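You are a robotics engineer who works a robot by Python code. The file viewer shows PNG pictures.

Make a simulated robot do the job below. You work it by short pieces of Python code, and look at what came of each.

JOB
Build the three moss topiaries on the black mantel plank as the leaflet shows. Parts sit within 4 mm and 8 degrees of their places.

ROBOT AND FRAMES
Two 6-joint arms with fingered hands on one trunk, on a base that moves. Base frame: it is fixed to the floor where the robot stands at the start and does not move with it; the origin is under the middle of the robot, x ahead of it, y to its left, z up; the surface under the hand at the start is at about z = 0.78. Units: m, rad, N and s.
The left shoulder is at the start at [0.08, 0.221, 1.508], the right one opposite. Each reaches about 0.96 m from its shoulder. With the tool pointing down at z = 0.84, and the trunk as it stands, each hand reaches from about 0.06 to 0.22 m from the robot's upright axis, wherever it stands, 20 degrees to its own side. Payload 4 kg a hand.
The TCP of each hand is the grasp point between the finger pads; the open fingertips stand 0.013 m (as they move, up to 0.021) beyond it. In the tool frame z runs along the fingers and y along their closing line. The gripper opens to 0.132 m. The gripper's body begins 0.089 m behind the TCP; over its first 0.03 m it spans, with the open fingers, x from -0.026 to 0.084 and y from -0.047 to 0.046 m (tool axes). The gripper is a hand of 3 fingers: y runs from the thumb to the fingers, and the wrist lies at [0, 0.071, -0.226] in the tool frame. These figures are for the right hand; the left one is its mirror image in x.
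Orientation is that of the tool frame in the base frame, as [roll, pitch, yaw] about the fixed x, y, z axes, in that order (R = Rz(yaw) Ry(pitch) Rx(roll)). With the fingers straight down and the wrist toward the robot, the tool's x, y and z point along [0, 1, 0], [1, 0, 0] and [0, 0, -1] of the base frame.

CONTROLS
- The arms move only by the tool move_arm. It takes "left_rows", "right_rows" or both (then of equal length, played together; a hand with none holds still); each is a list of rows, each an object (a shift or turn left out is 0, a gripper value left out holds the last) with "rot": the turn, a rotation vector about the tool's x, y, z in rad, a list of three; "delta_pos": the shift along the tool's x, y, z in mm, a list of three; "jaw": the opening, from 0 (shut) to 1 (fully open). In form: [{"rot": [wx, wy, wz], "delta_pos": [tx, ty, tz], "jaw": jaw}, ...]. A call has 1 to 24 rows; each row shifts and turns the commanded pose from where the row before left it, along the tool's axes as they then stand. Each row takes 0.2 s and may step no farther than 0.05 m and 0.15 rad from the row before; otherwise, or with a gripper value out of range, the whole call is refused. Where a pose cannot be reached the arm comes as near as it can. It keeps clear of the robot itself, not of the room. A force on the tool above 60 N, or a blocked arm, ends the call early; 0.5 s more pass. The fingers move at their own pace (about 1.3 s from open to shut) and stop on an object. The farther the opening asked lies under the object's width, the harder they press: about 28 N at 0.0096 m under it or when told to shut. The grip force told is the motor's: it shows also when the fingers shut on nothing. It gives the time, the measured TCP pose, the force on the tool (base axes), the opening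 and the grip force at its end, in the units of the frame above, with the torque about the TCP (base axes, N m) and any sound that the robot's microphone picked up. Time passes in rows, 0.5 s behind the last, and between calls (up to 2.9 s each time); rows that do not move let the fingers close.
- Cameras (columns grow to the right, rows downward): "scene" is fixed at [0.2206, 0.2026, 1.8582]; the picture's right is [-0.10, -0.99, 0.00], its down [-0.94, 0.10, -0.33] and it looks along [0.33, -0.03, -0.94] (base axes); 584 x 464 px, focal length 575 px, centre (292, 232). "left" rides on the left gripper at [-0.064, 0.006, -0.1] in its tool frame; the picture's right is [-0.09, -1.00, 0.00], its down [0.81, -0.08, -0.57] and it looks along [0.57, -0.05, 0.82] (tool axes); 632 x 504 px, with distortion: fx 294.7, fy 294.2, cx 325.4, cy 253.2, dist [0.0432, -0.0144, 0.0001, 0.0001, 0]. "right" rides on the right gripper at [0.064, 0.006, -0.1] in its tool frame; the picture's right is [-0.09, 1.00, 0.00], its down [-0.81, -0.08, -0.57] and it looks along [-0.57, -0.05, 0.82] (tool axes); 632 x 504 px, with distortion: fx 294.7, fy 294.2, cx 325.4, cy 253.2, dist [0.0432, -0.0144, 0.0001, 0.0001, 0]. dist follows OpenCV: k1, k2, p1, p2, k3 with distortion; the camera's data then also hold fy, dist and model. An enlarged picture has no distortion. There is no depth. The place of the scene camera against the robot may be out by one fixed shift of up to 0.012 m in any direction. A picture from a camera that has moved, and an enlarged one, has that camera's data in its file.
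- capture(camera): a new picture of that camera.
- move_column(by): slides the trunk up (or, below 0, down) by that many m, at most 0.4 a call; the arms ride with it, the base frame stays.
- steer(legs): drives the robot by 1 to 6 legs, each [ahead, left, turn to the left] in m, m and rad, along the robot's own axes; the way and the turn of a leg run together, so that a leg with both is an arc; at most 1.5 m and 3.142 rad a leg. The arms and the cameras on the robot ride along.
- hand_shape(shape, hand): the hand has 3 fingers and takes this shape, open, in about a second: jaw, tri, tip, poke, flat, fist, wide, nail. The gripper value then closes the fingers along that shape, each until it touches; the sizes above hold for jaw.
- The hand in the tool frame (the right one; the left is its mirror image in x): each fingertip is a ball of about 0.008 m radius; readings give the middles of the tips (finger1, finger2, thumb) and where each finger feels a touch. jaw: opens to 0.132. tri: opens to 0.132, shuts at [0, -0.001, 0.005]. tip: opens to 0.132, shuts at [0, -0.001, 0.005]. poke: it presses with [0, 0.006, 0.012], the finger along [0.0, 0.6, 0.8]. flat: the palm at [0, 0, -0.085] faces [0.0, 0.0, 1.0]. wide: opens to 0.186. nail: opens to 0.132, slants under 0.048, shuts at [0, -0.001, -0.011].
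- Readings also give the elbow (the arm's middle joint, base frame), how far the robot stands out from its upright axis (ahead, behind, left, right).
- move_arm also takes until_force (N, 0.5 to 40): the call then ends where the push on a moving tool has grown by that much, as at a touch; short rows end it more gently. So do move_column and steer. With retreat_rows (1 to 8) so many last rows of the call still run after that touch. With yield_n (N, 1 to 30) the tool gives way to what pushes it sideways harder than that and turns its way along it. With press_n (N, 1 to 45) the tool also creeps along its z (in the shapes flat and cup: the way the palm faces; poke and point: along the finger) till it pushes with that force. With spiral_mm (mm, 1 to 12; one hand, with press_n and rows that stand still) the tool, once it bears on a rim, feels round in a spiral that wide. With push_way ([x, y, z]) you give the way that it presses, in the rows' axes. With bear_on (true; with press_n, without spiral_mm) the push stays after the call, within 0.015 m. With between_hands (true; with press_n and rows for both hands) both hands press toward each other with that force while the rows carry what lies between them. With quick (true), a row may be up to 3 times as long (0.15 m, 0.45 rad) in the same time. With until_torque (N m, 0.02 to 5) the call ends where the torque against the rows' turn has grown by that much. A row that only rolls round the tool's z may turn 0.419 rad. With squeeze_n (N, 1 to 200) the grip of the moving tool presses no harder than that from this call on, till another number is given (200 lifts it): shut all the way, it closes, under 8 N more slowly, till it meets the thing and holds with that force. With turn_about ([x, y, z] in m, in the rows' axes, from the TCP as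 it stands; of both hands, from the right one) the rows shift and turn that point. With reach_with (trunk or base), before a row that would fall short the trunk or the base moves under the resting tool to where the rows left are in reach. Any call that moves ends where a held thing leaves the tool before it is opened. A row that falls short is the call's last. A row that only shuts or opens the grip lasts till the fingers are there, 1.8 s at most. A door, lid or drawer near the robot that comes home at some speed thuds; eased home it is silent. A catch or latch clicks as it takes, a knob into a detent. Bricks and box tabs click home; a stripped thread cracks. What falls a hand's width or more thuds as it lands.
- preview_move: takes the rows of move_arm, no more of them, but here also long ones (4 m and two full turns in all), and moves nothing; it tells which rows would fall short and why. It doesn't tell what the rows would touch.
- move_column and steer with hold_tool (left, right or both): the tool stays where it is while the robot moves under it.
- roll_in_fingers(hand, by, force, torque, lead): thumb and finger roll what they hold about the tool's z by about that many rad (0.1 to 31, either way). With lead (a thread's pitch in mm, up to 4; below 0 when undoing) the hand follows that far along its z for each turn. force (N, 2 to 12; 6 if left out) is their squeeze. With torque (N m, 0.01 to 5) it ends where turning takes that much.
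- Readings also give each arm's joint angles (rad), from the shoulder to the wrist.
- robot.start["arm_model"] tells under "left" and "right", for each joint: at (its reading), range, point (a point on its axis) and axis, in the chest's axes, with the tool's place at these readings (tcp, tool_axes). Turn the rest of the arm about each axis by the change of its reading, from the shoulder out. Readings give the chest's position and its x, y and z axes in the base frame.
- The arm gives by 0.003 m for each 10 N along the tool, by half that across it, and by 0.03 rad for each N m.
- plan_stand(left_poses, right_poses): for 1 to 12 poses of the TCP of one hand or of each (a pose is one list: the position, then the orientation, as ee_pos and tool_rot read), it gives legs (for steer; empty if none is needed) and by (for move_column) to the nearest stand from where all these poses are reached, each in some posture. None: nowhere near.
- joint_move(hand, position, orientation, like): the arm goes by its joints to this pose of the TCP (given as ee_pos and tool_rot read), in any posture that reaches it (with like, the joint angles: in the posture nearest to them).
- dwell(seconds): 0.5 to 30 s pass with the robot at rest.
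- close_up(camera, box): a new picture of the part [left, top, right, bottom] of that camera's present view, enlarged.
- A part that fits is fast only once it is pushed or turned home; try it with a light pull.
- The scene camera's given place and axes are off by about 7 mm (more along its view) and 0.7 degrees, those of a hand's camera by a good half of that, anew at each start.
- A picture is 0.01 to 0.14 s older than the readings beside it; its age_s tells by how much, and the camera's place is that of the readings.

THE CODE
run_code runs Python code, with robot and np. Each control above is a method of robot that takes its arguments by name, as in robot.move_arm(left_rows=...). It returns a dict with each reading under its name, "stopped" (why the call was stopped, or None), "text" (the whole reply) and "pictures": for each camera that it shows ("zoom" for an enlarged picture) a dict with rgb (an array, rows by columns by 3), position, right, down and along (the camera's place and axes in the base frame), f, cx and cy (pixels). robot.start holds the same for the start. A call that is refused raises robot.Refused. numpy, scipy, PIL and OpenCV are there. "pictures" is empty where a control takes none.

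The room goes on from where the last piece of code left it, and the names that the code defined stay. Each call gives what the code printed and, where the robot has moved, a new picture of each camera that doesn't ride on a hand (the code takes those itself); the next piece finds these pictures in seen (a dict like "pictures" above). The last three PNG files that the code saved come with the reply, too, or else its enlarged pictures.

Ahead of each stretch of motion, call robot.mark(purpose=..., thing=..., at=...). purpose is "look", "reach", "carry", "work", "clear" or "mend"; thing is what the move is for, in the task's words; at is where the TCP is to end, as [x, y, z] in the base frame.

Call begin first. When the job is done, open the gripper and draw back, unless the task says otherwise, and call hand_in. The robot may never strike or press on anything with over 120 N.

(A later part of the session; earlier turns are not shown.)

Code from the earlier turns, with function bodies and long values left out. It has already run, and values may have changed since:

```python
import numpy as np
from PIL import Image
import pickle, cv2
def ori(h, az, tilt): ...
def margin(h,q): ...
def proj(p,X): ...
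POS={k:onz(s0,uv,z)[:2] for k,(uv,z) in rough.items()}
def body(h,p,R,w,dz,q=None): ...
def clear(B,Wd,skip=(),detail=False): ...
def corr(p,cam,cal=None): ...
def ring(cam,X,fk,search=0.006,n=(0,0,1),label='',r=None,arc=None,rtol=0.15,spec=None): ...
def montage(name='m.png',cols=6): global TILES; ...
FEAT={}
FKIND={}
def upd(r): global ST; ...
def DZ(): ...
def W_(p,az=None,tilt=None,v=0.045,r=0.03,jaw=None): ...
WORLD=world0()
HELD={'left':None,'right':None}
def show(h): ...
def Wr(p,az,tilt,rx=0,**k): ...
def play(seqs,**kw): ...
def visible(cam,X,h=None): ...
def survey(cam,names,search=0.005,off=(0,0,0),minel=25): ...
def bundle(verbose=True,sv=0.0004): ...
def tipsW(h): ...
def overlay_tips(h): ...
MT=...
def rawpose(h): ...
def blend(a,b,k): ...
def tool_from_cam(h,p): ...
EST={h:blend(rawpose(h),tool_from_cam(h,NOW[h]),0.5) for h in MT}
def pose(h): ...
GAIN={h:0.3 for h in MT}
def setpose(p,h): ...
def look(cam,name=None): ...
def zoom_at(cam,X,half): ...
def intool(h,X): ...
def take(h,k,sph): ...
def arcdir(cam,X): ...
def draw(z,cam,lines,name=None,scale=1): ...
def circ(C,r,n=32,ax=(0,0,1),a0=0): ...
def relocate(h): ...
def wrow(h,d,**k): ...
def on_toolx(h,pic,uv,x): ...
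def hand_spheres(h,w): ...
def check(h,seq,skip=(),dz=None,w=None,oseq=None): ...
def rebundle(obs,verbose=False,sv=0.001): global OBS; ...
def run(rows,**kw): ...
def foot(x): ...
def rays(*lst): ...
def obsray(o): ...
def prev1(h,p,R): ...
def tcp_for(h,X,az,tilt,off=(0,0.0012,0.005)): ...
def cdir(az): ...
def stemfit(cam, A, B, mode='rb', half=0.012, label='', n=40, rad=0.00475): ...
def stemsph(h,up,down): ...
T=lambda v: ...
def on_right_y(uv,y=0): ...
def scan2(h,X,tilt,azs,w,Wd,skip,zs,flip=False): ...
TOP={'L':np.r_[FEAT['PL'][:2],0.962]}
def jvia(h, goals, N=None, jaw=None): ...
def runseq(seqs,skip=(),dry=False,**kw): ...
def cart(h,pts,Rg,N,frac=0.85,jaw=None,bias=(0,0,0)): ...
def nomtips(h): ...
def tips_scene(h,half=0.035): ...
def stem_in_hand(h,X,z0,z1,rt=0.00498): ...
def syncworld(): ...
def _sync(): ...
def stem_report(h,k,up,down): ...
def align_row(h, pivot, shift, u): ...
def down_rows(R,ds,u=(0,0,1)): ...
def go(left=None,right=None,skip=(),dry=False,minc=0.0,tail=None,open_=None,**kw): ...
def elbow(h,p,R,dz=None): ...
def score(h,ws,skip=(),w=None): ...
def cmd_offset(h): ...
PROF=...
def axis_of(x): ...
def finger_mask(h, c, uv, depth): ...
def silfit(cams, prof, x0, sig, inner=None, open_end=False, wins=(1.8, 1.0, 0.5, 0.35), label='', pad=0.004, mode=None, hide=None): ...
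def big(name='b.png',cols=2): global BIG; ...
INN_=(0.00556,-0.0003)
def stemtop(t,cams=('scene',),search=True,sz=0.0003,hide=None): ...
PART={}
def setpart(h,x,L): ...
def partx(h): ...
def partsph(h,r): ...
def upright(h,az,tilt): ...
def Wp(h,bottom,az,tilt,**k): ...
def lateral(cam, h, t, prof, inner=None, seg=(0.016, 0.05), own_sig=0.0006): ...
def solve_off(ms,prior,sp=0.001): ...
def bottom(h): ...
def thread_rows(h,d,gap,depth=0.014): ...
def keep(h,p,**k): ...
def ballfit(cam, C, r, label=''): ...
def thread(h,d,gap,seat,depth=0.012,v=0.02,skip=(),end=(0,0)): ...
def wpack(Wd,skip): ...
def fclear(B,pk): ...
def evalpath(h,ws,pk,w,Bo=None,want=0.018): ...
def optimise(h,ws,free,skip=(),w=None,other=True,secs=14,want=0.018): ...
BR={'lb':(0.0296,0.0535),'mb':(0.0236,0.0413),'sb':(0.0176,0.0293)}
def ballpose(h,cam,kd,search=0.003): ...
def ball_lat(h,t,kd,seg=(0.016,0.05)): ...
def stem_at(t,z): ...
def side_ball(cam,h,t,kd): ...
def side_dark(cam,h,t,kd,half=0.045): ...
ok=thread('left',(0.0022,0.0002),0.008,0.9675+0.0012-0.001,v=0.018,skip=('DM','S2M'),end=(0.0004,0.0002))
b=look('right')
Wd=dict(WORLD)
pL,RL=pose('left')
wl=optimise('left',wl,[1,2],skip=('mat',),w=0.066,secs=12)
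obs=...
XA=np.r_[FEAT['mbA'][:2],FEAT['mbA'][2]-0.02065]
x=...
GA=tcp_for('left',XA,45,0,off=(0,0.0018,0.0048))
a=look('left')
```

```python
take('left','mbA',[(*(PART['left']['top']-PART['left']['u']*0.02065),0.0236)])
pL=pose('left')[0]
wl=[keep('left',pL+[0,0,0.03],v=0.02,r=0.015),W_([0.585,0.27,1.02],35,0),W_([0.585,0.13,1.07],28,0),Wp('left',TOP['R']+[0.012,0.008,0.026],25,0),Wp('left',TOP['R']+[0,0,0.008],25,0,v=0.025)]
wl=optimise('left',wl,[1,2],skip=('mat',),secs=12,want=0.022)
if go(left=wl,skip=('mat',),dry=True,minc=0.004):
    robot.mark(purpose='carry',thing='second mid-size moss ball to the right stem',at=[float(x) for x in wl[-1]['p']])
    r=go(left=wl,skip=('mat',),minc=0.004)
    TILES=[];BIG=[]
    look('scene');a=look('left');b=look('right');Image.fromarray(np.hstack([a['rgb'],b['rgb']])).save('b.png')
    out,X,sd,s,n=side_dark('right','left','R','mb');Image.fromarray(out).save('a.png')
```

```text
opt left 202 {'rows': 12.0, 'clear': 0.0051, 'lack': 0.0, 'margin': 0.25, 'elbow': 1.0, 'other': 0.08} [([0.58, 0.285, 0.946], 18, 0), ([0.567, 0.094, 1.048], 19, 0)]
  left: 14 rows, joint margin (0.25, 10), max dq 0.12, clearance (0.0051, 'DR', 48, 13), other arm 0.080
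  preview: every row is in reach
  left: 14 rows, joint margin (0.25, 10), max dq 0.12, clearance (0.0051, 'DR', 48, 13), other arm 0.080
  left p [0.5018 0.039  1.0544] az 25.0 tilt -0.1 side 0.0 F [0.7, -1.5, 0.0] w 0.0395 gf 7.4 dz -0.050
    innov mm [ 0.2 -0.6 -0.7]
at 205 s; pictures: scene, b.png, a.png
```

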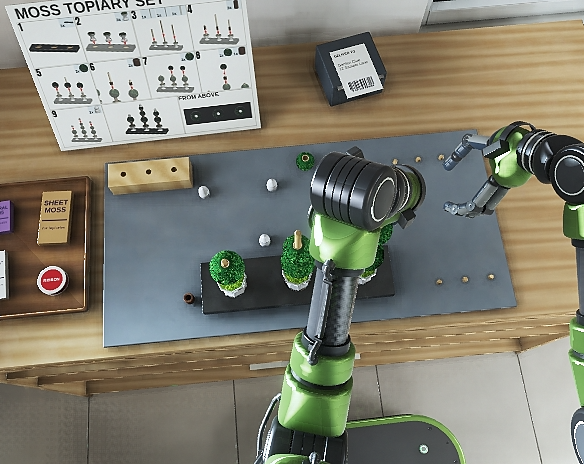

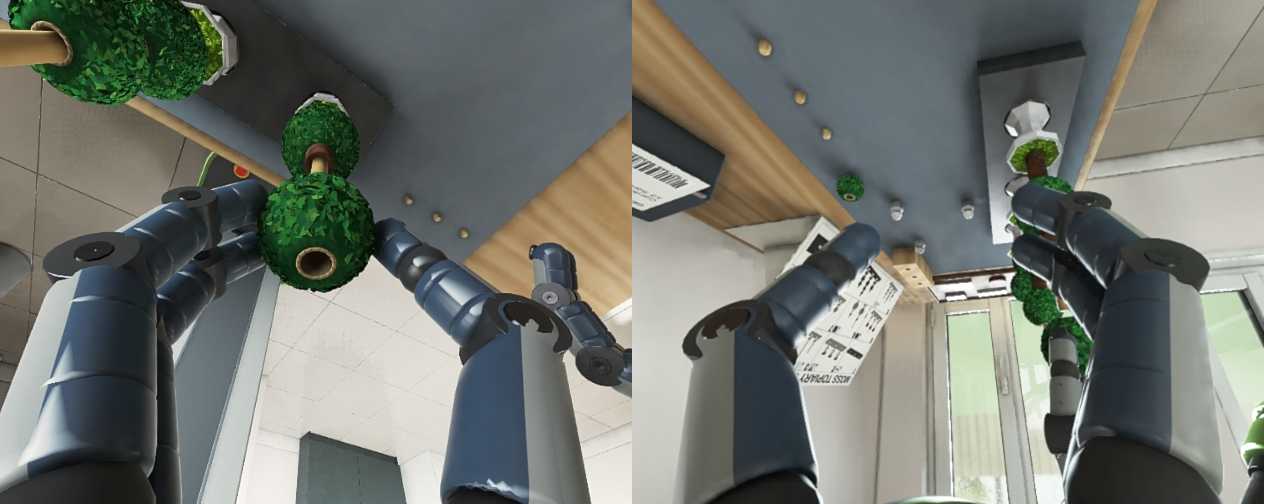

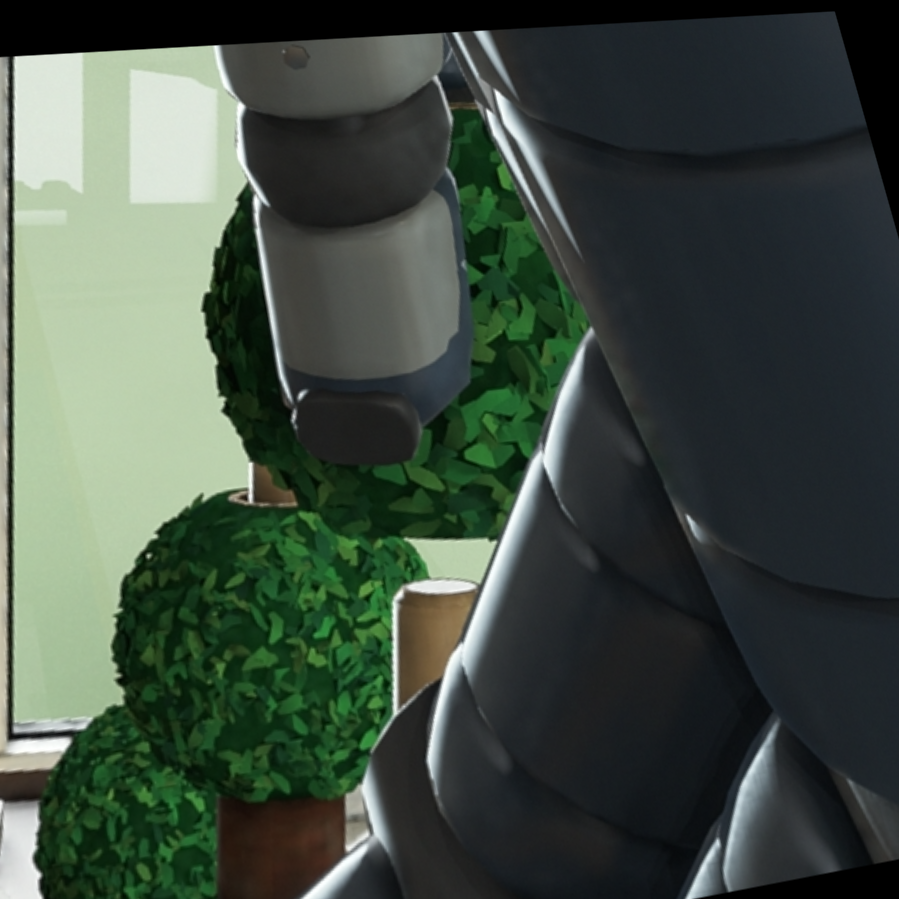

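```python
TILES=[]
C,u=ballpose('left','left','mb')
m=ball_lat('left','R','mb',seg=(0.036,0.048))
X=stem_at('R',0.9675);g=ring('left',X,FKIND['ssA'],0.003,label='R');print((g['C']-X)*1000,g['r'],g['q'])
Xb=stem_at('R',0.923);Cb,r_,n,o=ballfit('left',Xb,BR['lb'][0],'R');dd=Cb-o;Cb=o+dd*(Xb[2]-o[2])/dd[2];print((Cb-Xb)*1000,r_,n)
X=stem_at('M',1.009);g=ring('left',X,'ball',0.003,label='M');print((g['C']-X)*1000,g['r'],g['q'])
print((TOP['R']-(C-u*0.02065))*1000,sd)
montage('a.png')
```

```text
ball left in left centre off [0.37 0.13 0.  ] r 23.89 n 99 ring r 7.13 q 1.00 tilt deg [-0.2 -1.1]
  left: across [-0.4423  0.8969] -> 0.38 mm; stem r 5.01 off map 0.23; ball r 23.88 off [ 0.27  0.08 -0.17]
[0.2286 0.6441 0.    ] 0.005722135082109086 0.611111111111111
[0.0105 0.4456 0.    ] 0.029770693103748132 90
[1.075  1.1361 0.    ] 0.007165503470523739 0.7333333333333333
[-0.3129 -0.3178 -7.2166] [-0.9802 -0.1981  0.    ]
at 205 s; pictures: a.png
```

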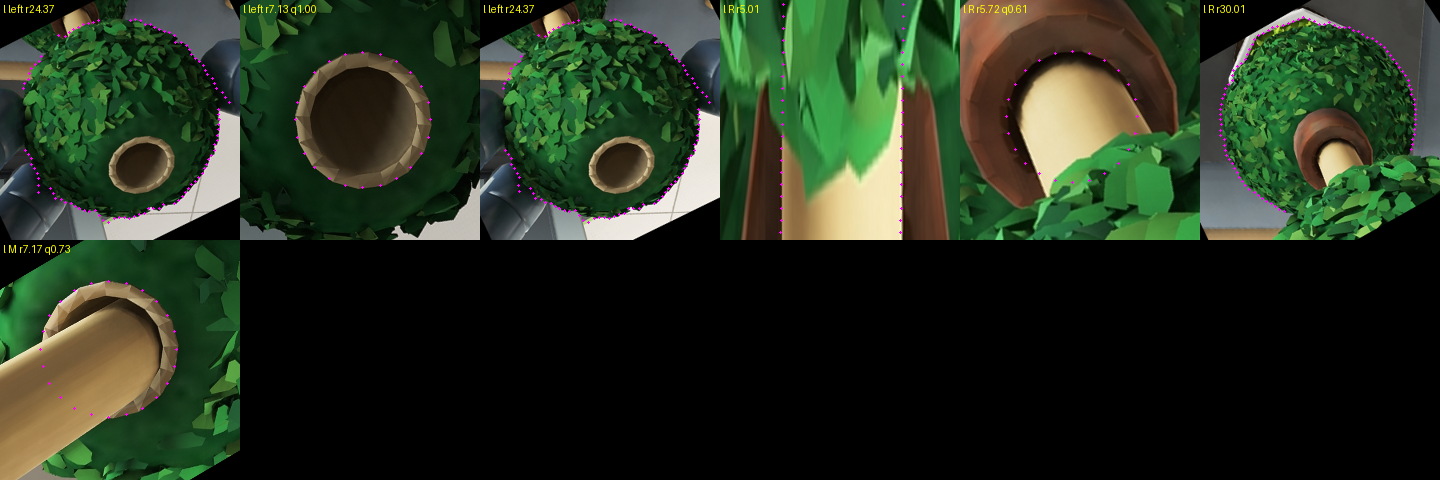

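```python
robot.mark(purpose='carry',thing='second mid-size moss ball down the right stem',at=[0.5015,0.039,0.994])
ok=thread('left',(0.0,0.0003),0.007,0.969,v=0.016,skip=('DR','S2R'),end=(-0.0004,-0.0005));print(ok,bottom('left'))
TILES=[];look('scene');a=look('left');b=look('right');Image.fromarray(np.hstack([a['rgb'],b['rgb']])).save('b.png')
Wd=dict(WORLD);Wd['B2R']=[('sph',(*FEAT['PR'][:2],0.988),0.0236)]
XS=np.r_[FEAT['sb'][:2],FEAT['sb'][2]-0.01465]
for dz in(-0.13,-0.15,-0.17):
    for tl in(15,25,35):
        s=''
        for az in(255,262,270,278,285):
            G=tcp_for('right',XS,az,tl,off=(0,0.002,0.0048));B_,q=body('right',G,ori('right',az,tl),0.056,dz)
            s+=' | %d '%az+('none' if q is None else '%.2f m%.2f %s'%(q[2],margin('right',q),clear(B_,Wd,('sb','mat'),True)[:2]))
        print(dz,tl,s)
    s=''
    for az in(72,78,84,90):
        G=tcp_for('left',[*FEAT['ssA'][:2],0.7995],az,0,off=(0,0.0025,0.0045));B_,q=body('left',G,ori('left',az,0),0.034,dz)
        s+=' | %d '%az+('none' if q is None else '%s m%.2f %s'%(np.round(q[2:],2),margin('left',q),clear(B_,Wd,('ssA','mat'),True)))
    print(s)
```

```text
left p [0.5016 0.0392 1.0349] az 24.9 tilt 0.0 side 0.0 F [0.6, -0.4, -0.9] w 0.0395 gf 7.2 dz -0.050
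  left: 5 rows, joint margin (0.36, 0), max dq 0.03, clearance (0.0135, 'BR', 48, 4), other arm 0.061
  left p [0.5012 0.0387 0.9946] az 24.9 tilt -0.0 side 0.0 F [0.0, 0.1, -0.2] w 0.0395 gf 7.0 dz -0.050
    innov mm [-0.2 -0.7  0.2]
True [0.5004 0.0403 0.969 ]
-0.13 15  | 255 none | 262 none | 270 none | 278 none | 285 none
-0.13 25  | 255 none | 262 none | 270 none | 278 none | 285 none
-0.13 35  | 255 0.43 m0.39 (0.032, 'B2R') | 262 none | 270 none | 278 none | 285 none
 | 72 [ 1.77  0.49 -1.26  2.35] m0.65 (0.0049, 'plank', 8) | 78 [ 1.78  0.43 -1.21  2.46] m0.54 (0.0086, 'plank', 8) | 84 [ 1.79  0.36 -1.16  2.58] m0.42 (0.0077, 'plank', 3) | 90 [ 1.8   0.28 -1.13  2.7 ] m0.30 (0.0045, 'plank', 3)
-0.15 15  | 255 none | 262 none | 270 none | 278 none | 285 none
-0.15 25  | 255 0.47 m0.44 (0.0246, 'DR') | 262 0.35 m0.32 (0.0382, 'DR') | 270 none | 278 none | 285 none
-0.15 35  | 255 0.62 m0.58 (0.025, 'B2R') | 262 0.49 m0.43 (0.0403, 'fB') | 270 none | 278 none | 285 none
 | 72 [ 1.82  0.48 -1.31  2.38] m0.63 (0.0049, 'plank', 8) | 78 [ 1.84  0.42 -1.26  2.49] m0.52 (0.0086, 'plank', 8) | 84 [ 1.85  0.35 -1.22  2.6 ] m0.40 (0.0077, 'plank', 3) | 90 [ 1.86  0.28 -1.18  2.72] m0.28 (0.0045, 'plank', 3)
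-0.17 15  | 255 none | 262 none | 270 none | 278 none | 285 none
-0.17 25  | 255 0.63 m0.59 (0.0167, 'DR') | 262 0.56 m0.53 (0.0277, 'DR') | 270 0.43 m0.32 (0.0429, 'DR') | 278 none | 285 none
-0.17 35  | 255 0.74 m0.70 (0.021, 'B2R') | 262 0.65 m0.47 (0.0362, 'B2R') | 270 0.46 m0.09 (0.0447, 'fB') | 278 none | 285 none
 | 72 [ 1.87  0.47 -1.36  2.4 ] m0.60 (0.0049, 'plank', 8) | 78 [ 1.88  0.41 -1.31  2.51] m0.49 (0.0086, 'plank', 8) | 84 [ 1.9   0.34 -1.27  2.62] m0.38 (0.0077, 'plank', 3) | 90 [ 1.9   0.27 -1.24  2.74] m0.26 (0.0045, 'plank', 3)
at 208 s; pictures: scene, b.png
```

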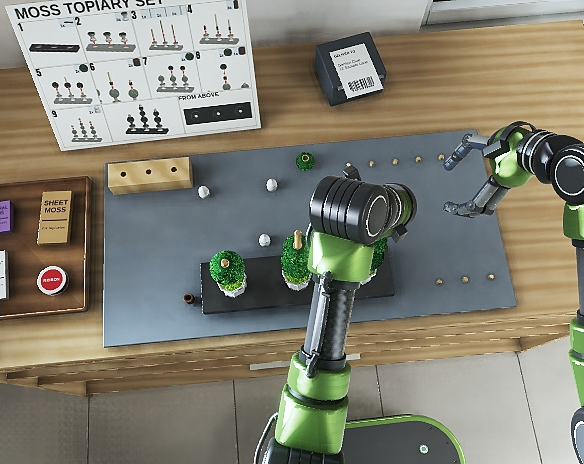

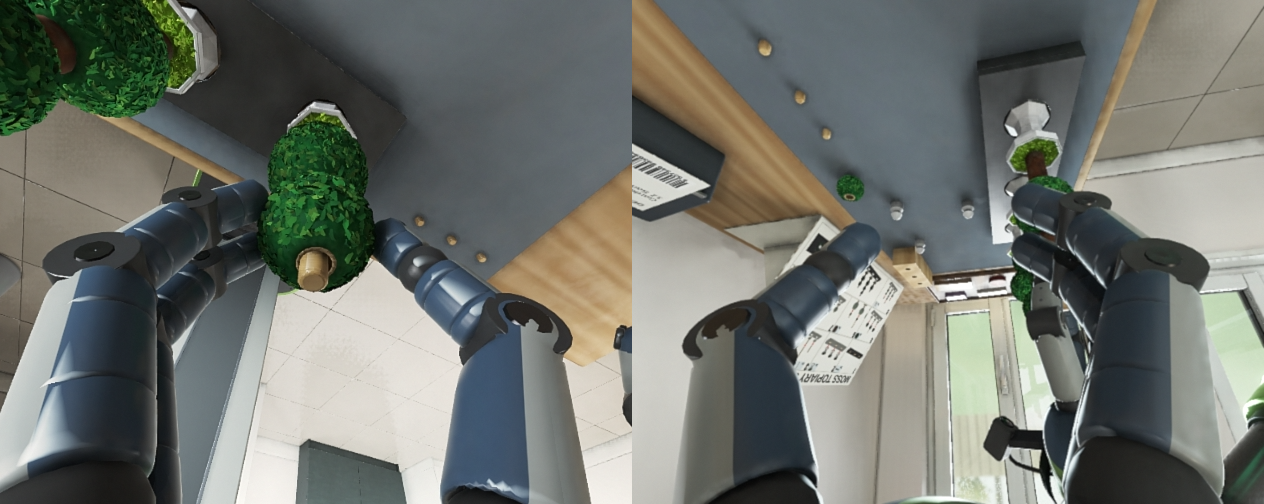

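```python
HELD['left']=None;WORLD['B2R']=[('sph',(*FEAT['PR'][:2],0.988),0.0236)]
pL,RL=pose('left');pR,RR=pose('right');DROP=0.11
GL=tcp_for('left',[*FEAT['ssA'][:2],0.832+DROP],80,0,off=(0,0.0025,0.0045))
GR=tcp_for('right',XS+[0,0,0.04+DROP],262,30,off=(0,0.002,0.0048))
wl=[keep('left',pL+[0.008,0.004,0.036],v=0.025,r=0.02),W_([0.575,0.11,1.06],30,0),W_([0.565,0.28,1.02],60,0,jaw=0.034),W_(GL,80,0,v=0.035)]
wl=optimise('left',wl,[1,2],skip=('mat',),w=0.064,secs=10,want=0.022,other=False)
wr=[W_([0.62,-0.09,1.015],265,30,v=0.015),W_(GR,262,30,v=0.04,jaw=0.054)]
print(go(left=wl,right=wr,open_={'left':0.064},skip=('mat',),dry=True,minc=0.007))
for f in np.linspace(0,1,5):
    a,qa=body('left',GL-[0,0,DROP*f],ori('left',80,0),0.034,DZ()-DROP*f);b,qb=body('right',GR-[0,0,DROP*f],ori('right',262,30),0.054,DZ()-DROP*f)
    print(f,clear(a,WORLD,('mat',),True),clear(b,WORLD,('mat',),True),np.round(qa,2),np.round(qb,2))
```

```text
opt left 235 {'rows': 10.8, 'clear': 0.0089, 'lack': 0.0006, 'margin': 0.33, 'elbow': 1.0, 'other': 1.0} [([0.585, 0.119, 1.067], 41, 4), ([0.524, 0.305, 0.994], 65, -10)]
  left: 13 rows, joint margin (0.33, 3), max dq 0.08, clearance (0.0107, 'B2R', 0, 0), other arm 0.057
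  right: 13 rows, joint margin (0.21, 2), max dq 0.16, clearance (0.0985, 'B2R', 7, 6), other arm 0.055
  preview: every row is in reach
True
0.0 (0.0475, 'BL', 2) (0.1056, 'leaf', 2) [ 0.43  0.    1.94  0.38 -1.36  2.57] [-0.38  0.74  0.78  0.02 -0.68 -2.44]
0.25 (0.0449, 'BL', 5) (0.0948, 'sb', 0) [ 0.43  0.    1.94  0.38 -1.36  2.57] [-0.38  0.74  0.78  0.02 -0.68 -2.44]
0.5 (0.0447, 'BL', 14) (0.0688, 'sb', 0) [ 0.43  0.    1.94  0.38 -1.36  2.57] [-0.38  0.74  0.78  0.02 -0.68 -2.44]
0.75 (0.0356, 'BL', 27) (0.0439, 'sb', 0) [ 0.43  0.    1.94  0.38 -1.36  2.57] [-0.38  0.74  0.78  0.02 -0.68 -2.44]
1.0 (0.0193, 'plank', 0) (0.022, 'sb', 0) [ 0.43  0.    1.94  0.38 -1.36  2.57] [-0.38  0.74  0.78  0.02 -0.68 -2.44]
at 208 s; pictures: scene
```

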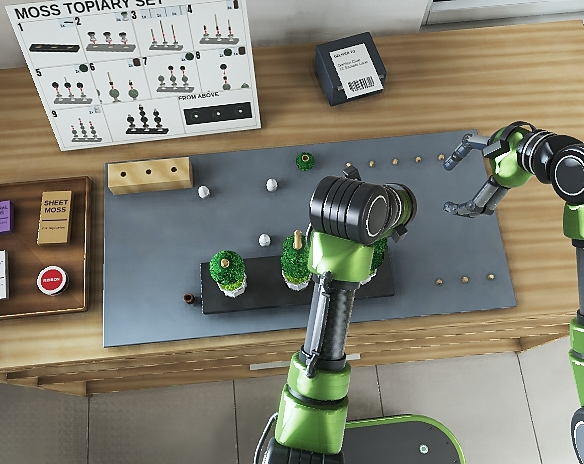

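```python
wl[1]['tilt']=0;wl[2]['tilt']=0
if go(left=wl,right=wr,open_={'left':0.064},skip=('mat',),dry=True,minc=0.007):
    robot.mark(purpose='reach',thing='last short sleeve (left hand) and small moss ball (right hand)',at=[float(x) for x in GL-[0,0,DROP]])
    r=go(left=wl,right=wr,open_={'left':0.064},skip=('mat',),minc=0.007)
    if not r['stopped']:
        d0=DZ();r=upd(robot.move_column(by=-DROP));print(r['stopped'],DZ()-d0)
        for h in MT:
            EST[h]=(EST[h][0]+[0,0,DZ()-d0],EST[h][1]);print(h,(rawpose(h)[0]-EST[h][0])*1000);GAIN[h]=0.4;EST[h]=blend(EST[h],rawpose(h),0.4);show(h)
    TILES=[];look('scene');a=look('left');b=look('right');Image.fromarray(np.hstack([a['rgb'],b['rgb']])).save('b.png')
    obs=survey('left',['ssA'])+survey('right',['sb']);montage('a.png')
```

```text
left: 13 rows, joint margin (0.35, 3), max dq 0.09, clearance (0.0107, 'B2R', 0, 0), other arm 0.057
  right: 13 rows, joint margin (0.21, 2), max dq 0.16, clearance (0.0985, 'B2R', 7, 6), other arm 0.055
  preview: every row is in reach
  left: 13 rows, joint margin (0.35, 3), max dq 0.09, clearance (0.0107, 'B2R', 0, 0), other arm 0.057
  right: 13 rows, joint margin (0.21, 2), max dq 0.16, clearance (0.0985, 'B2R', 7, 6), other arm 0.055
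  left p [0.4906 0.3654 0.9466] az 80.0 tilt 0.1 side -0.1 F [-0.3, -0.2, 0.0] w 0.0335 gf 0.2 dz -0.050
    innov mm [0.2 0.8 0.3]
  right p [0.7465 0.1116 0.9572] az 262.1 tilt 30.0 side -0.1 F [0.1, -0.4, 1.1] w 0.0544 gf 0.0 dz -0.050
    innov mm [-0.  -0.5  0.6]
None -0.1097999999999999
right [-0.9012 -1.2428  0.9917]
  right p [0.7461 0.1111 0.8478] az 262.2 tilt 29.9 side -0.2 F [0.0, 0.6, -0.4] w 0.0544 gf 0.0 dz -0.160
left [-1.9404  0.0706  0.3082]
  left p [0.4899 0.3655 0.8369] az 80.1 tilt 0.1 side -0.2 F [-0.1, 0.9, 0.0] w 0.0335 gf 0.0 dz -0.160
  left ssA [0.4874 0.3661 0.806 ] d [-0.7093  0.4595] r 5.57 q 0.86
  right sb [0.7453 0.1146 0.8175] d [0.4852 0.171 ] r 7.12 q 0.97
at 215 s; pictures: scene, b.png, a.png
```

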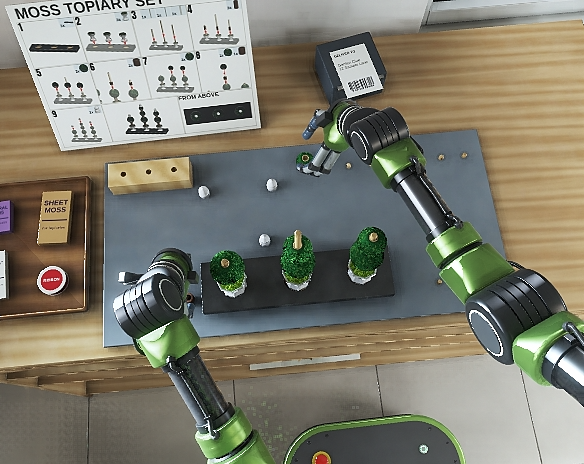

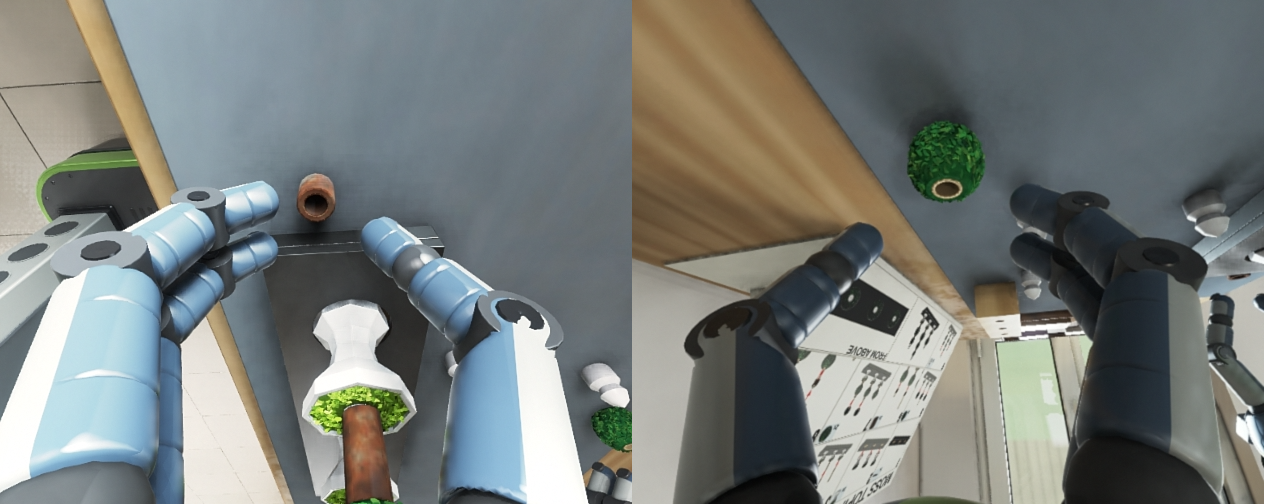

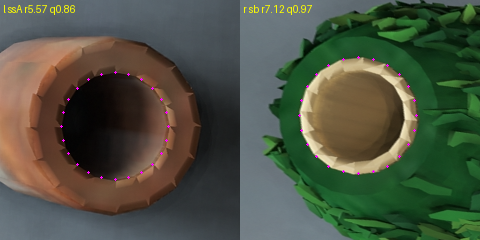

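```python
rebundle(obs)
ZF=[]
for cam,k in(('right','fC'),('left','fB'),('scene','fA'),('scene','fB'),('scene','fC')):
    z=zoom_at(cam,np.r_[POS[k][:2],0.803],0.024);ZF.append((cam,k,corr(z,cam),z['rgb']))
Image.fromarray(np.hstack([ZF[0][3],ZF[1][3]])).save('a.png')
for t in 'M':
    x=stemtop(t);print(t,x,(x-TOP[t])*1000);TOP[t]=x
XS=np.r_[FEAT['sb'][:2],FEAT['sb'][2]-0.01465]
GL=tcp_for('left',[*FEAT['ssA'][:2],0.7995],80,0,off=(0,0.0025,0.0045));GR=tcp_for('right',XS+[0,0,0.002],262,30,off=(0,0.002,0.0048))
B_,q=body('right',GR,ori('right',262,30),0.04,DZ());print('lowest',(B_[:,2]-B_[:,3]).min(),q)
robot.mark(purpose='reach',thing='last short sleeve (left hand) and small moss ball (right hand)',at=[float(x) for x in GL])
r=go(left=[W_(GL,80,0,v=0.018)],right=[W_(GR,262,30,v=0.018)],skip=('mat','ssA','sb'),minc=0.004,tail=[{'jaw':0}],squeeze_n=7)
setpart('left',np.r_[FEAT['ssA'],0,0],0.018);setpart('right',np.r_[FEAT['sb'],0,0],0.0293)
TILES=[];look('scene');a=look('left');b=look('right');Image.fromarray(np.hstack([a['rgb'],b['rgb']])).save('b.png')
```

```text
relocate right [-0.   0.   0.1 -0.4 -0.2  0. ]
  relocate left [-0.1 -0.1  0.1  0.6 -0.3  0.1]
  fit stem M top [0.5001 0.1586 1.071 ] tilt deg [-0.5 -0.1] moved mm [0.7 0.3 0. ] inliers [(0.98, 61)]
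M [0.5001 0.1586 1.071 ] [-0.0602  0.1218  0.0145]
lowest 0.7907488577350563 [-0.377   0.7989  0.5606  0.0307 -0.5185 -2.4505]
  left: 4 rows, joint margin (0.44, 0), max dq 0.02, clearance (0.0094, 'plank', 0, 2), other arm 0.259
  right: 4 rows, joint margin (0.53, 3), max dq 0.08, clearance (0.0348, 'B2R', 37, 3), other arm 0.260
  left p [0.4905 0.3653 0.8042] az 80.0 tilt 0.0 side -0.0 F [0.5, -0.3, 0.4] w 0.0118 gf 7.5 dz -0.160
    innov mm [-0.3  1.1  2.2]
  right p [0.7466 0.1119 0.8091] az 262.0 tilt 30.0 side 0.0 F [-0.9, 0.1, 1.1] w 0.0288 gf 7.5 dz -0.160
    innov mm [1.3 0.7 0.8]
  in hand left top [ 0.078   2.4594 -1.9057] u [ 0.     -0.0002 -1.    ] bottom [ 0.0778  2.4631 16.0943]
  in hand right top [-6.2249  2.1005 -6.1328] u [-0.5     0.0002 -0.866 ] bottom [ 8.4239  2.095  19.2425]
at 218 s; pictures: scene, a.png, b.png
```

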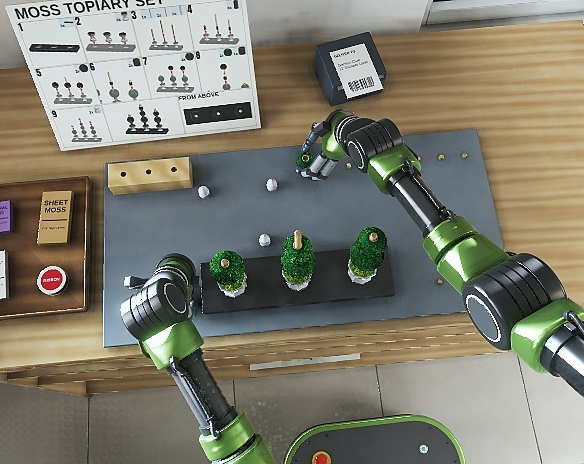

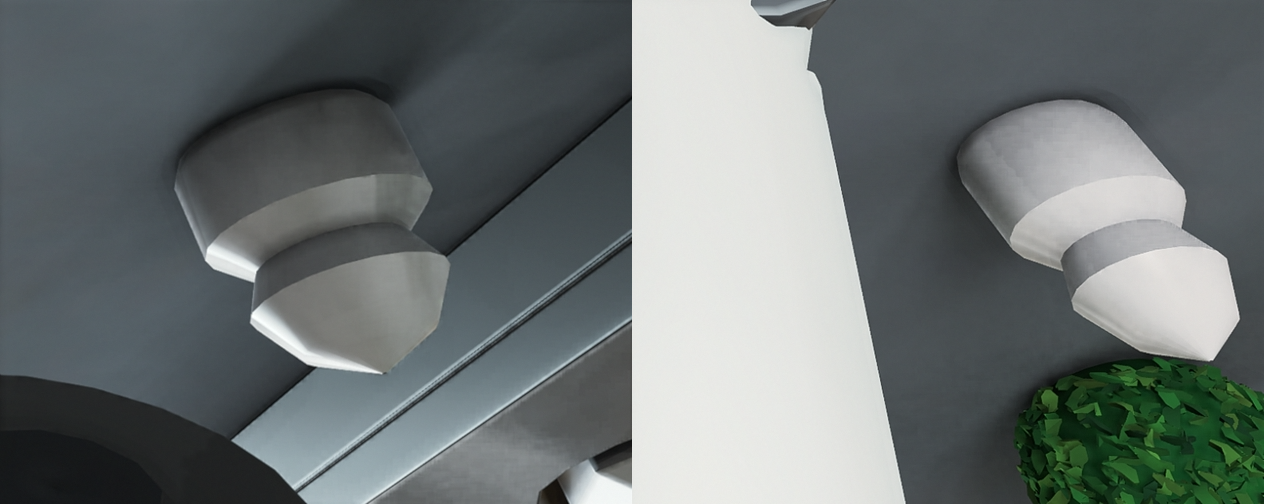

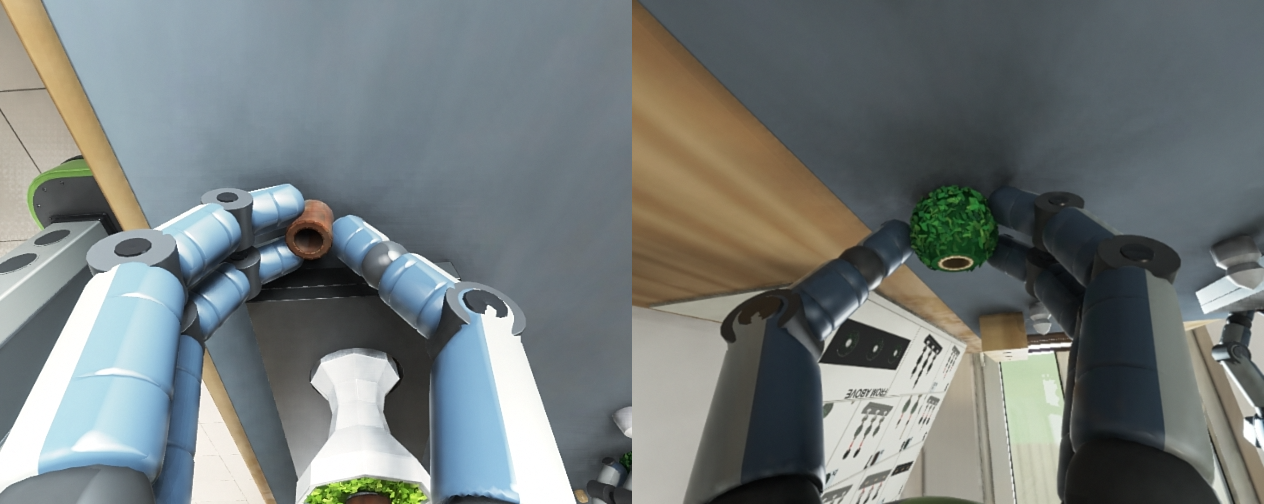

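```python
take('left','ssA',partsph('left',0.0095));take('right','sb',[(*(PART['right']['top']-PART['right']['u']*0.01465),0.0176)])
def column(by,**k):
    d0=DZ();r=upd(robot.move_column(by=by,**k));print(r['stopped'],DZ()-d0)
    for h in MT:
        EST[h]=(EST[h][0]+[0,0,DZ()-d0],EST[h][1]);GAIN[h]=0.3;EST[h]=blend(EST[h],rawpose(h),0.3);show(h)
robot.mark(purpose='carry',thing='last short sleeve and small moss ball, to the middle stem',at=[0.501,0.157,1.095])
column(0.10)
TILES=[];BIG=[];look('scene');a=look('left');b=look('right');Image.fromarray(np.hstack([a['rgb'],b['rgb']])).save('b.png')
x=silfit(['left'],PROF['ss'],partx('left'),[0.0008,0.0008,0.0006,0.03,0.03],inner=INN_,label='ss',pad=0.006);setpart('left',x,0.018)
C,u=ballpose('right','scene','sb');C,u=ballpose('right','right','sb');montage('a.png');big('c.png')
wl=[W_([0.50,0.31,1.03],68,0),Wp('left',TOP['M']+[0.002,0.018,0.028],52,0),Wp('left',TOP['M']+[0,0,0.008],52,0,v=0.025)]
wr=[W_([0.68,0.04,1.02],268,30),W_([0.55,0.0,1.05],275,30,v=0.035)]
print(go(left=wl,right=wr,skip=('mat',),dry=True,minc=0.004))
```

```text
None 0.1016999999999999
  right p [0.7469 0.1121 0.9103] az 261.9 tilt 30.0 side 0.0 F [0.4, -0.7, -0.5] w 0.03 gf 4.2 dz -0.058
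  left p [0.4906 0.3655 0.9056] az 80.0 tilt -0.0 side -0.1 F [-0.5, -0.3, 0.1] w 0.0113 gf 7.0 dz -0.058
  fit ss top [0.4865 0.3673 0.9076] tilt deg [-3.3 -0.9] moved mm [-1.6  1.3  0.7] inliers [(0.93, 100)]
  in hand left top [-0.8728  4.2794 -2.5845] u [ 0.0256  0.0539 -0.9982] bottom [-1.3331  3.3084 15.3834]
  ball right in scene centre off [-0.82 -0.77  0.  ] r 18.64 n 60 ring r 7.16 q 0.88 tilt deg [-1.1 -0.3]
  ball right in right centre off [-1.86 -1.36  0.  ] r 18.94 n 80 ring r 7.09 q 0.94 tilt deg [0.8 0.8]
  left: 9 rows, joint margin (0.12, 6), max dq 0.12, clearance (0.0068, 'DM', 48, 8), other arm 0.123
  right: 9 rows, joint margin (0.27, 8), max dq 0.28, clearance (0.0365, 'DR', 1, 8), other arm 0.105
  preview: every row is in reach
True
at 219 s; pictures: scene, b.png, a.png, c.png
```

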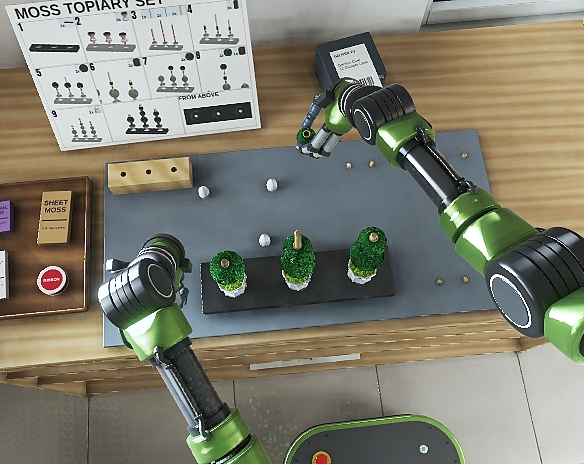

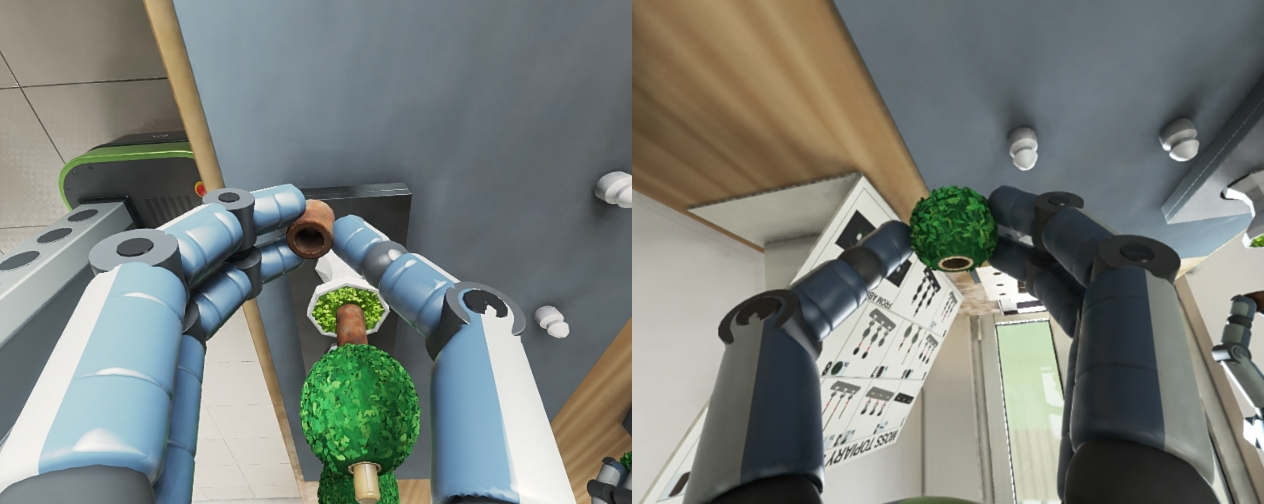

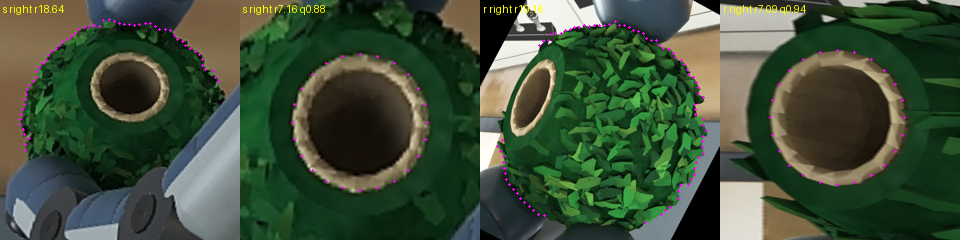

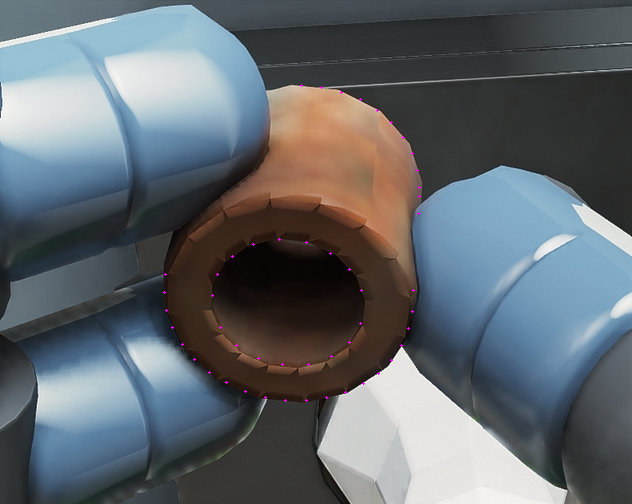

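```python
r=go(left=wl,right=wr,skip=('mat',),minc=0.004)
TILES=[];BIG=[];look('scene');a=look('left');b=look('right');Image.fromarray(np.hstack([a['rgb'],b['rgb']])).save('b.png')
m1=lateral('left','left','M',PROF['ss'],INN_,seg=(0.018,0.045));setpart('left',m1[2],0.018)
m2=lateral('right','left','M',PROF['ss'],None,seg=(0.004,0.02))
dL=solve_off([m1,m2],TOP['M']-bottom('left'),sp=0.0015);print('dL',dL*1000)
X=stem_at('M',1.009);g=ring('left',X,'ball',0.003,label='M');print((g['C']-X)*1000,g['r'],g['q'])
big('c.png');montage('a.png')
```

```text
left: 9 rows, joint margin (0.12, 6), max dq 0.12, clearance (0.0068, 'DM', 48, 8), other arm 0.123
  right: 9 rows, joint margin (0.27, 8), max dq 0.28, clearance (0.0365, 'DR', 1, 8), other arm 0.105
  left p [0.5029 0.155  1.0942] az 52.0 tilt 1.5 side 3.1 F [-0.1, -0.2, 0.0] w 0.0112 gf 7.1 dz -0.060
    innov mm [ 0.5 -1.  -0.3]
  right p [0.55   0.0007 1.05  ] az 274.9 tilt 30.0 side 0.0 F [0.8, -0.3, -0.3] w 0.0288 gf 4.3 dz -0.060
    innov mm [0.1 2.7 0.1]
  fit left part in left top [0.5004 0.1584 1.0968] tilt deg [0.1 0.1] moved mm [0.2 0.2 0.2] inliers [(0.92, 102)]
  left: across [-0.731   0.6823] -> 0.30 mm; stem r 5.06, stem off map 0.00; by map [-0.2186  0.2059 -7.7854]
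  in hand left top [-1.1542  4.2026 -2.7849] u [ 0.0233  0.0544 -0.9982] bottom [-1.5738  3.2241 15.1836]
  fit left part in right top [0.4993 0.1588 1.0971] tilt deg [0.  0.7] moved mm [-1.1  0.3  0.2] inliers [(0.61, 99)]
  right: across [0.9836 0.1806] -> 1.21 mm; stem r 4.64, stem off map 0.38; by map [ 0.8367  0.0499 -8.0267]
dL [0.9173 1.3749]
[0.8436 0.4386 0.    ] 0.007207015893283181 0.7444444444444445
at 222 s; pictures: scene, b.png, c.png, a.png
```

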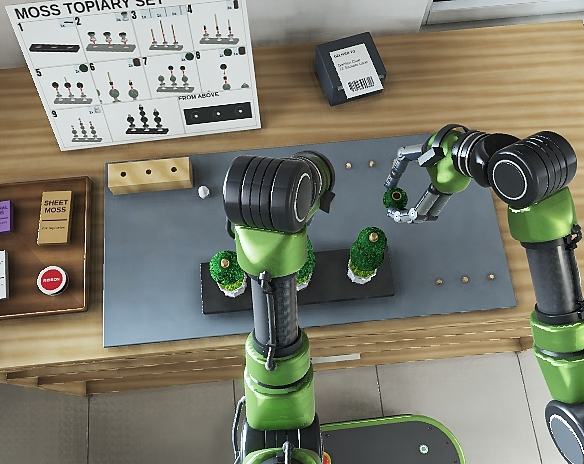

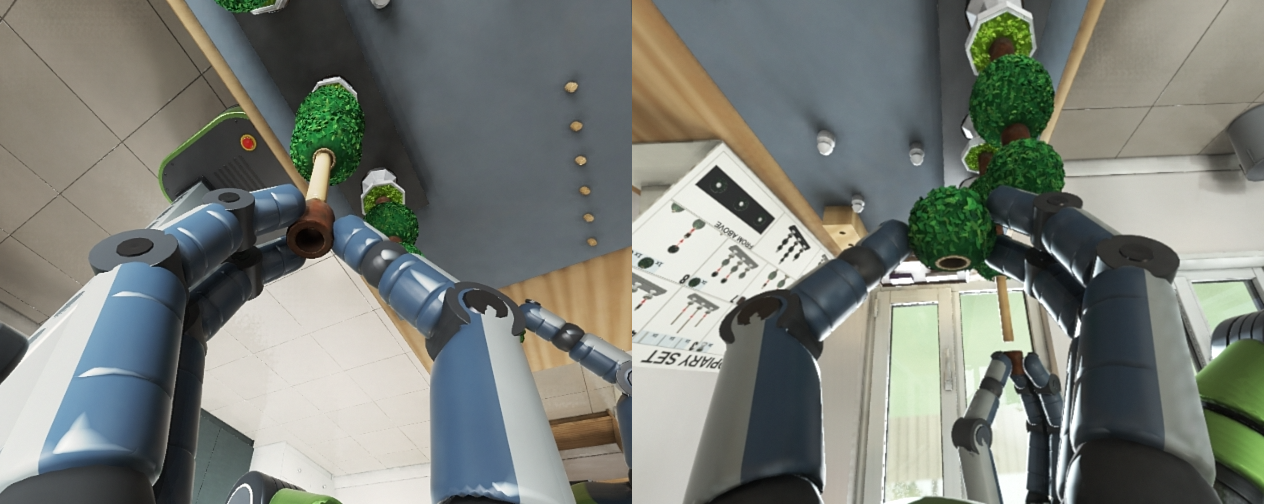

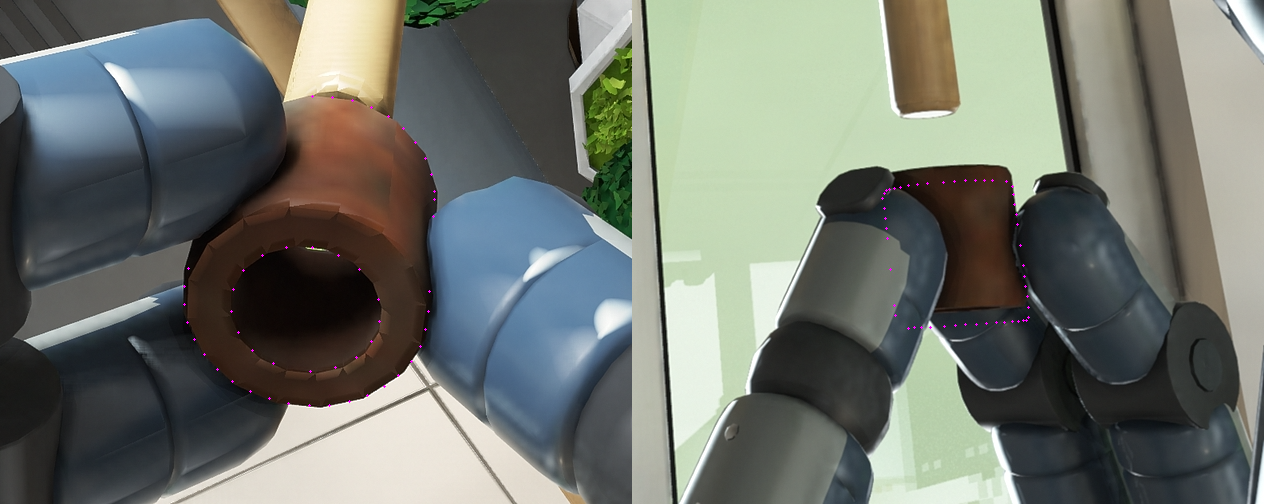

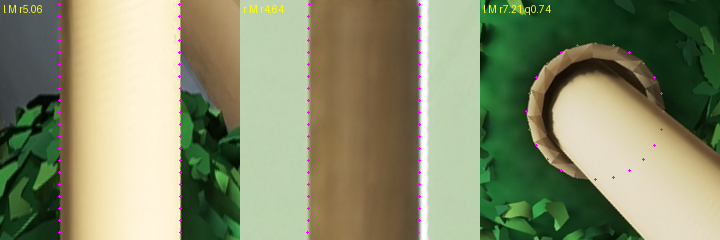

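```python
robot.mark(purpose='carry',thing='last short sleeve down the middle stem',at=[0.504,0.1565,1.026])
ok=thread('left',(0.0012,0.0015),bottom('left')[2]-TOP['M'][2],1.0105,v=0.014,skip=('DM','B2M'),end=(0.0002,0.0));print(ok,bottom('left'))
TILES=[];look('scene');a=look('left');b=look('right');Image.fromarray(np.hstack([a['rgb'],b['rgb']])).save('b.png')
print(PROF['ss'],PROF['dow'],INN_)
```

```text
left p [0.5039 0.1565 1.0741] az 52.1 tilt 1.3 side 3.1 F [-0.8, 0.1, 0.1] w 0.0097 gf 7.3 dz -0.060
  left: 5 rows, joint margin (0.23, 0), max dq 0.04, clearance (0.0416, 'S2M', 48, 4), other arm 0.099
  left p [0.5041 0.1566 1.0256] az 52.1 tilt 1.4 side 3.1 F [0.2, -0.6, 1.9] w 0.0107 gf 6.8 dz -0.060
    innov mm [0.6 1.7 0.8]
True [0.5017 0.1601 1.0106]
[(0.008619, 0), (0.009125999999999999, -0.0006), (0.009125999999999999, -0.0174), (0.008619, -0.018)] [(0.0038, 0), (0.00497, -0.0013), (0.00497, -0.03)] (0.00556, -0.0003)
at 226 s; pictures: scene, b.png
```

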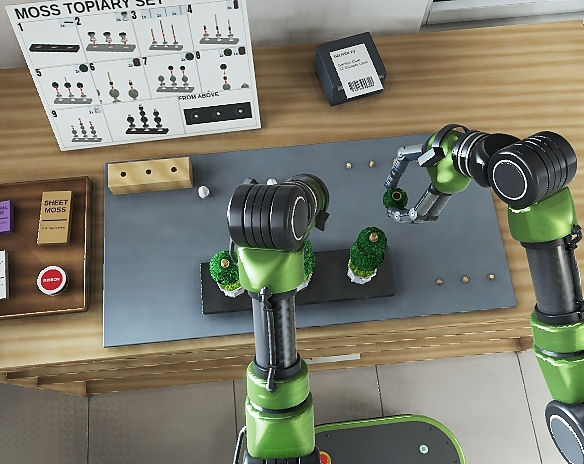

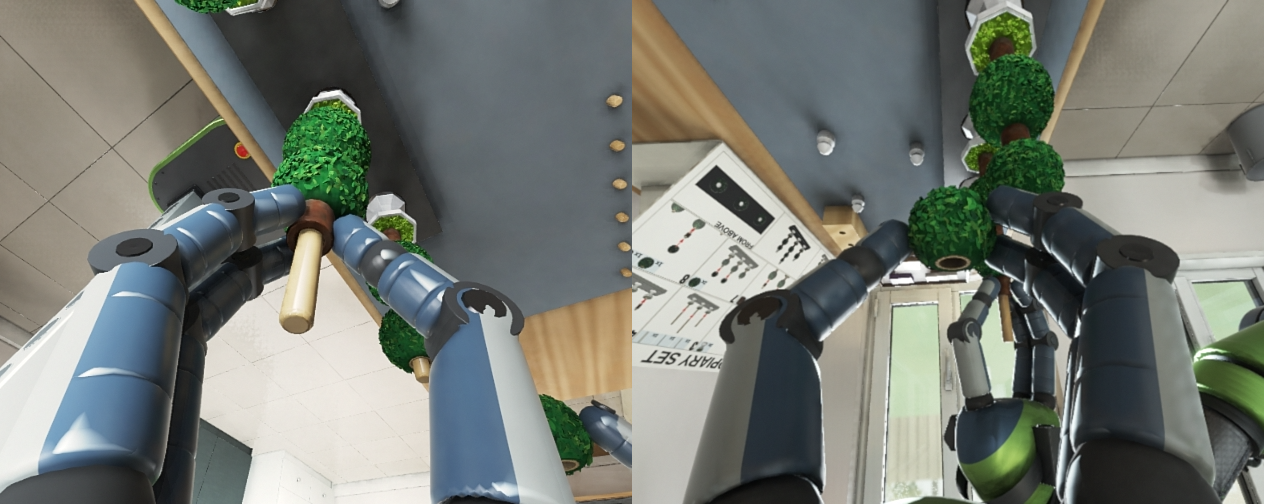

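```python
def vrect(c,rgb,X,half=0.02,s=0.00007):
    o=c['position'];v=(X-o);v[2]=0;v/=np.linalg.norm(v);sd=np.array([-v[1],v[0],0])
    n=int(half*2/s);a=(np.arange(n)-n/2)*s;A,Z=np.meshgrid(a,-a);P=X+A[...,None]*sd+Z[...,None]*np.array([0,0,1.])
    uv=proj(c,P.reshape(-1,3)).reshape(n,n,2);return cv2.remap(rgb,uv[...,0].astype(np.float32),uv[...,1].astype(np.float32),cv2.INTER_LINEAR),sd
def toplane(c,X,uv):
    o=c['position'];v=(X-o);v[2]=0;v/=np.linalg.norm(v);sd=np.array([-v[1],v[0],0]);out=[]
    for u_,v_ in uv:
        d=np.array(c['along'])+np.array(c['right'])*(u_-c['cx'])/c['f']+np.array(c['down'])*(v_-c['cy'])/c['f'];P=o+d*((X-o)@v)/(d@v);out.append([(P-X)@sd*1000,(P[2]-0.788)*1000])
    return np.round(out,1)
X=np.r_[POS['fC'][:2],0.803]
print(toplane(ZF[0][2],X,[(175,178),(207,260),(255,280),(251,321),(308,365),(386,373),(438,320),(449,259),(416,225),(432,189),(388,103)]).tolist())
X2=np.r_[POS['fB'][:2],0.803]
print(toplane(ZF[1][2],X2,np.array([(958,160),(1011,243),(1063,268),(1073,305),(1139,348),(1212,361),(1239,319),(1227,258),(1183,228),(1185,190),(1119,117)])-[632,0]).tolist())
ims=[vrect(ZF[0][2],ZF[0][3],X)[0],vrect(ZF[1][2],ZF[1][3],X2)[0]]
Image.fromarray(np.hstack(ims)).save('a.png')
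for c_,X_ in((ZF[0][2],X),(ZF[1][2],X2)):
    d=c_['position']-X_;print(np.degrees(np.arcsin(d[2]/np.linalg.norm(d))),np.linalg.norm(d))
```

```text
[[-9.2, 0.1], [-9.5, 11.5], [-6.1, 15.7], [-8.0, 20.3], [-4.9, 27.3], [1.0, 30.8], [6.8, 26.7], [9.9, 20.4], [8.7, 15.5], [11.2, 12.0], [11.2, 0.5]]
[[-9.8, -2.7], [-10.9, 9.4], [-7.6, 14.4], [-9.4, 18.8], [-6.3, 25.7], [-0.6, 29.6], [4.9, 26.3], [8.4, 19.6], [6.7, 14.8], [9.9, 10.7], [9.6, -0.3]]
21.921681004916472 0.26543985388533814
22.43231660876254 0.3435061872411919
at 226 s; pictures: a.png
```

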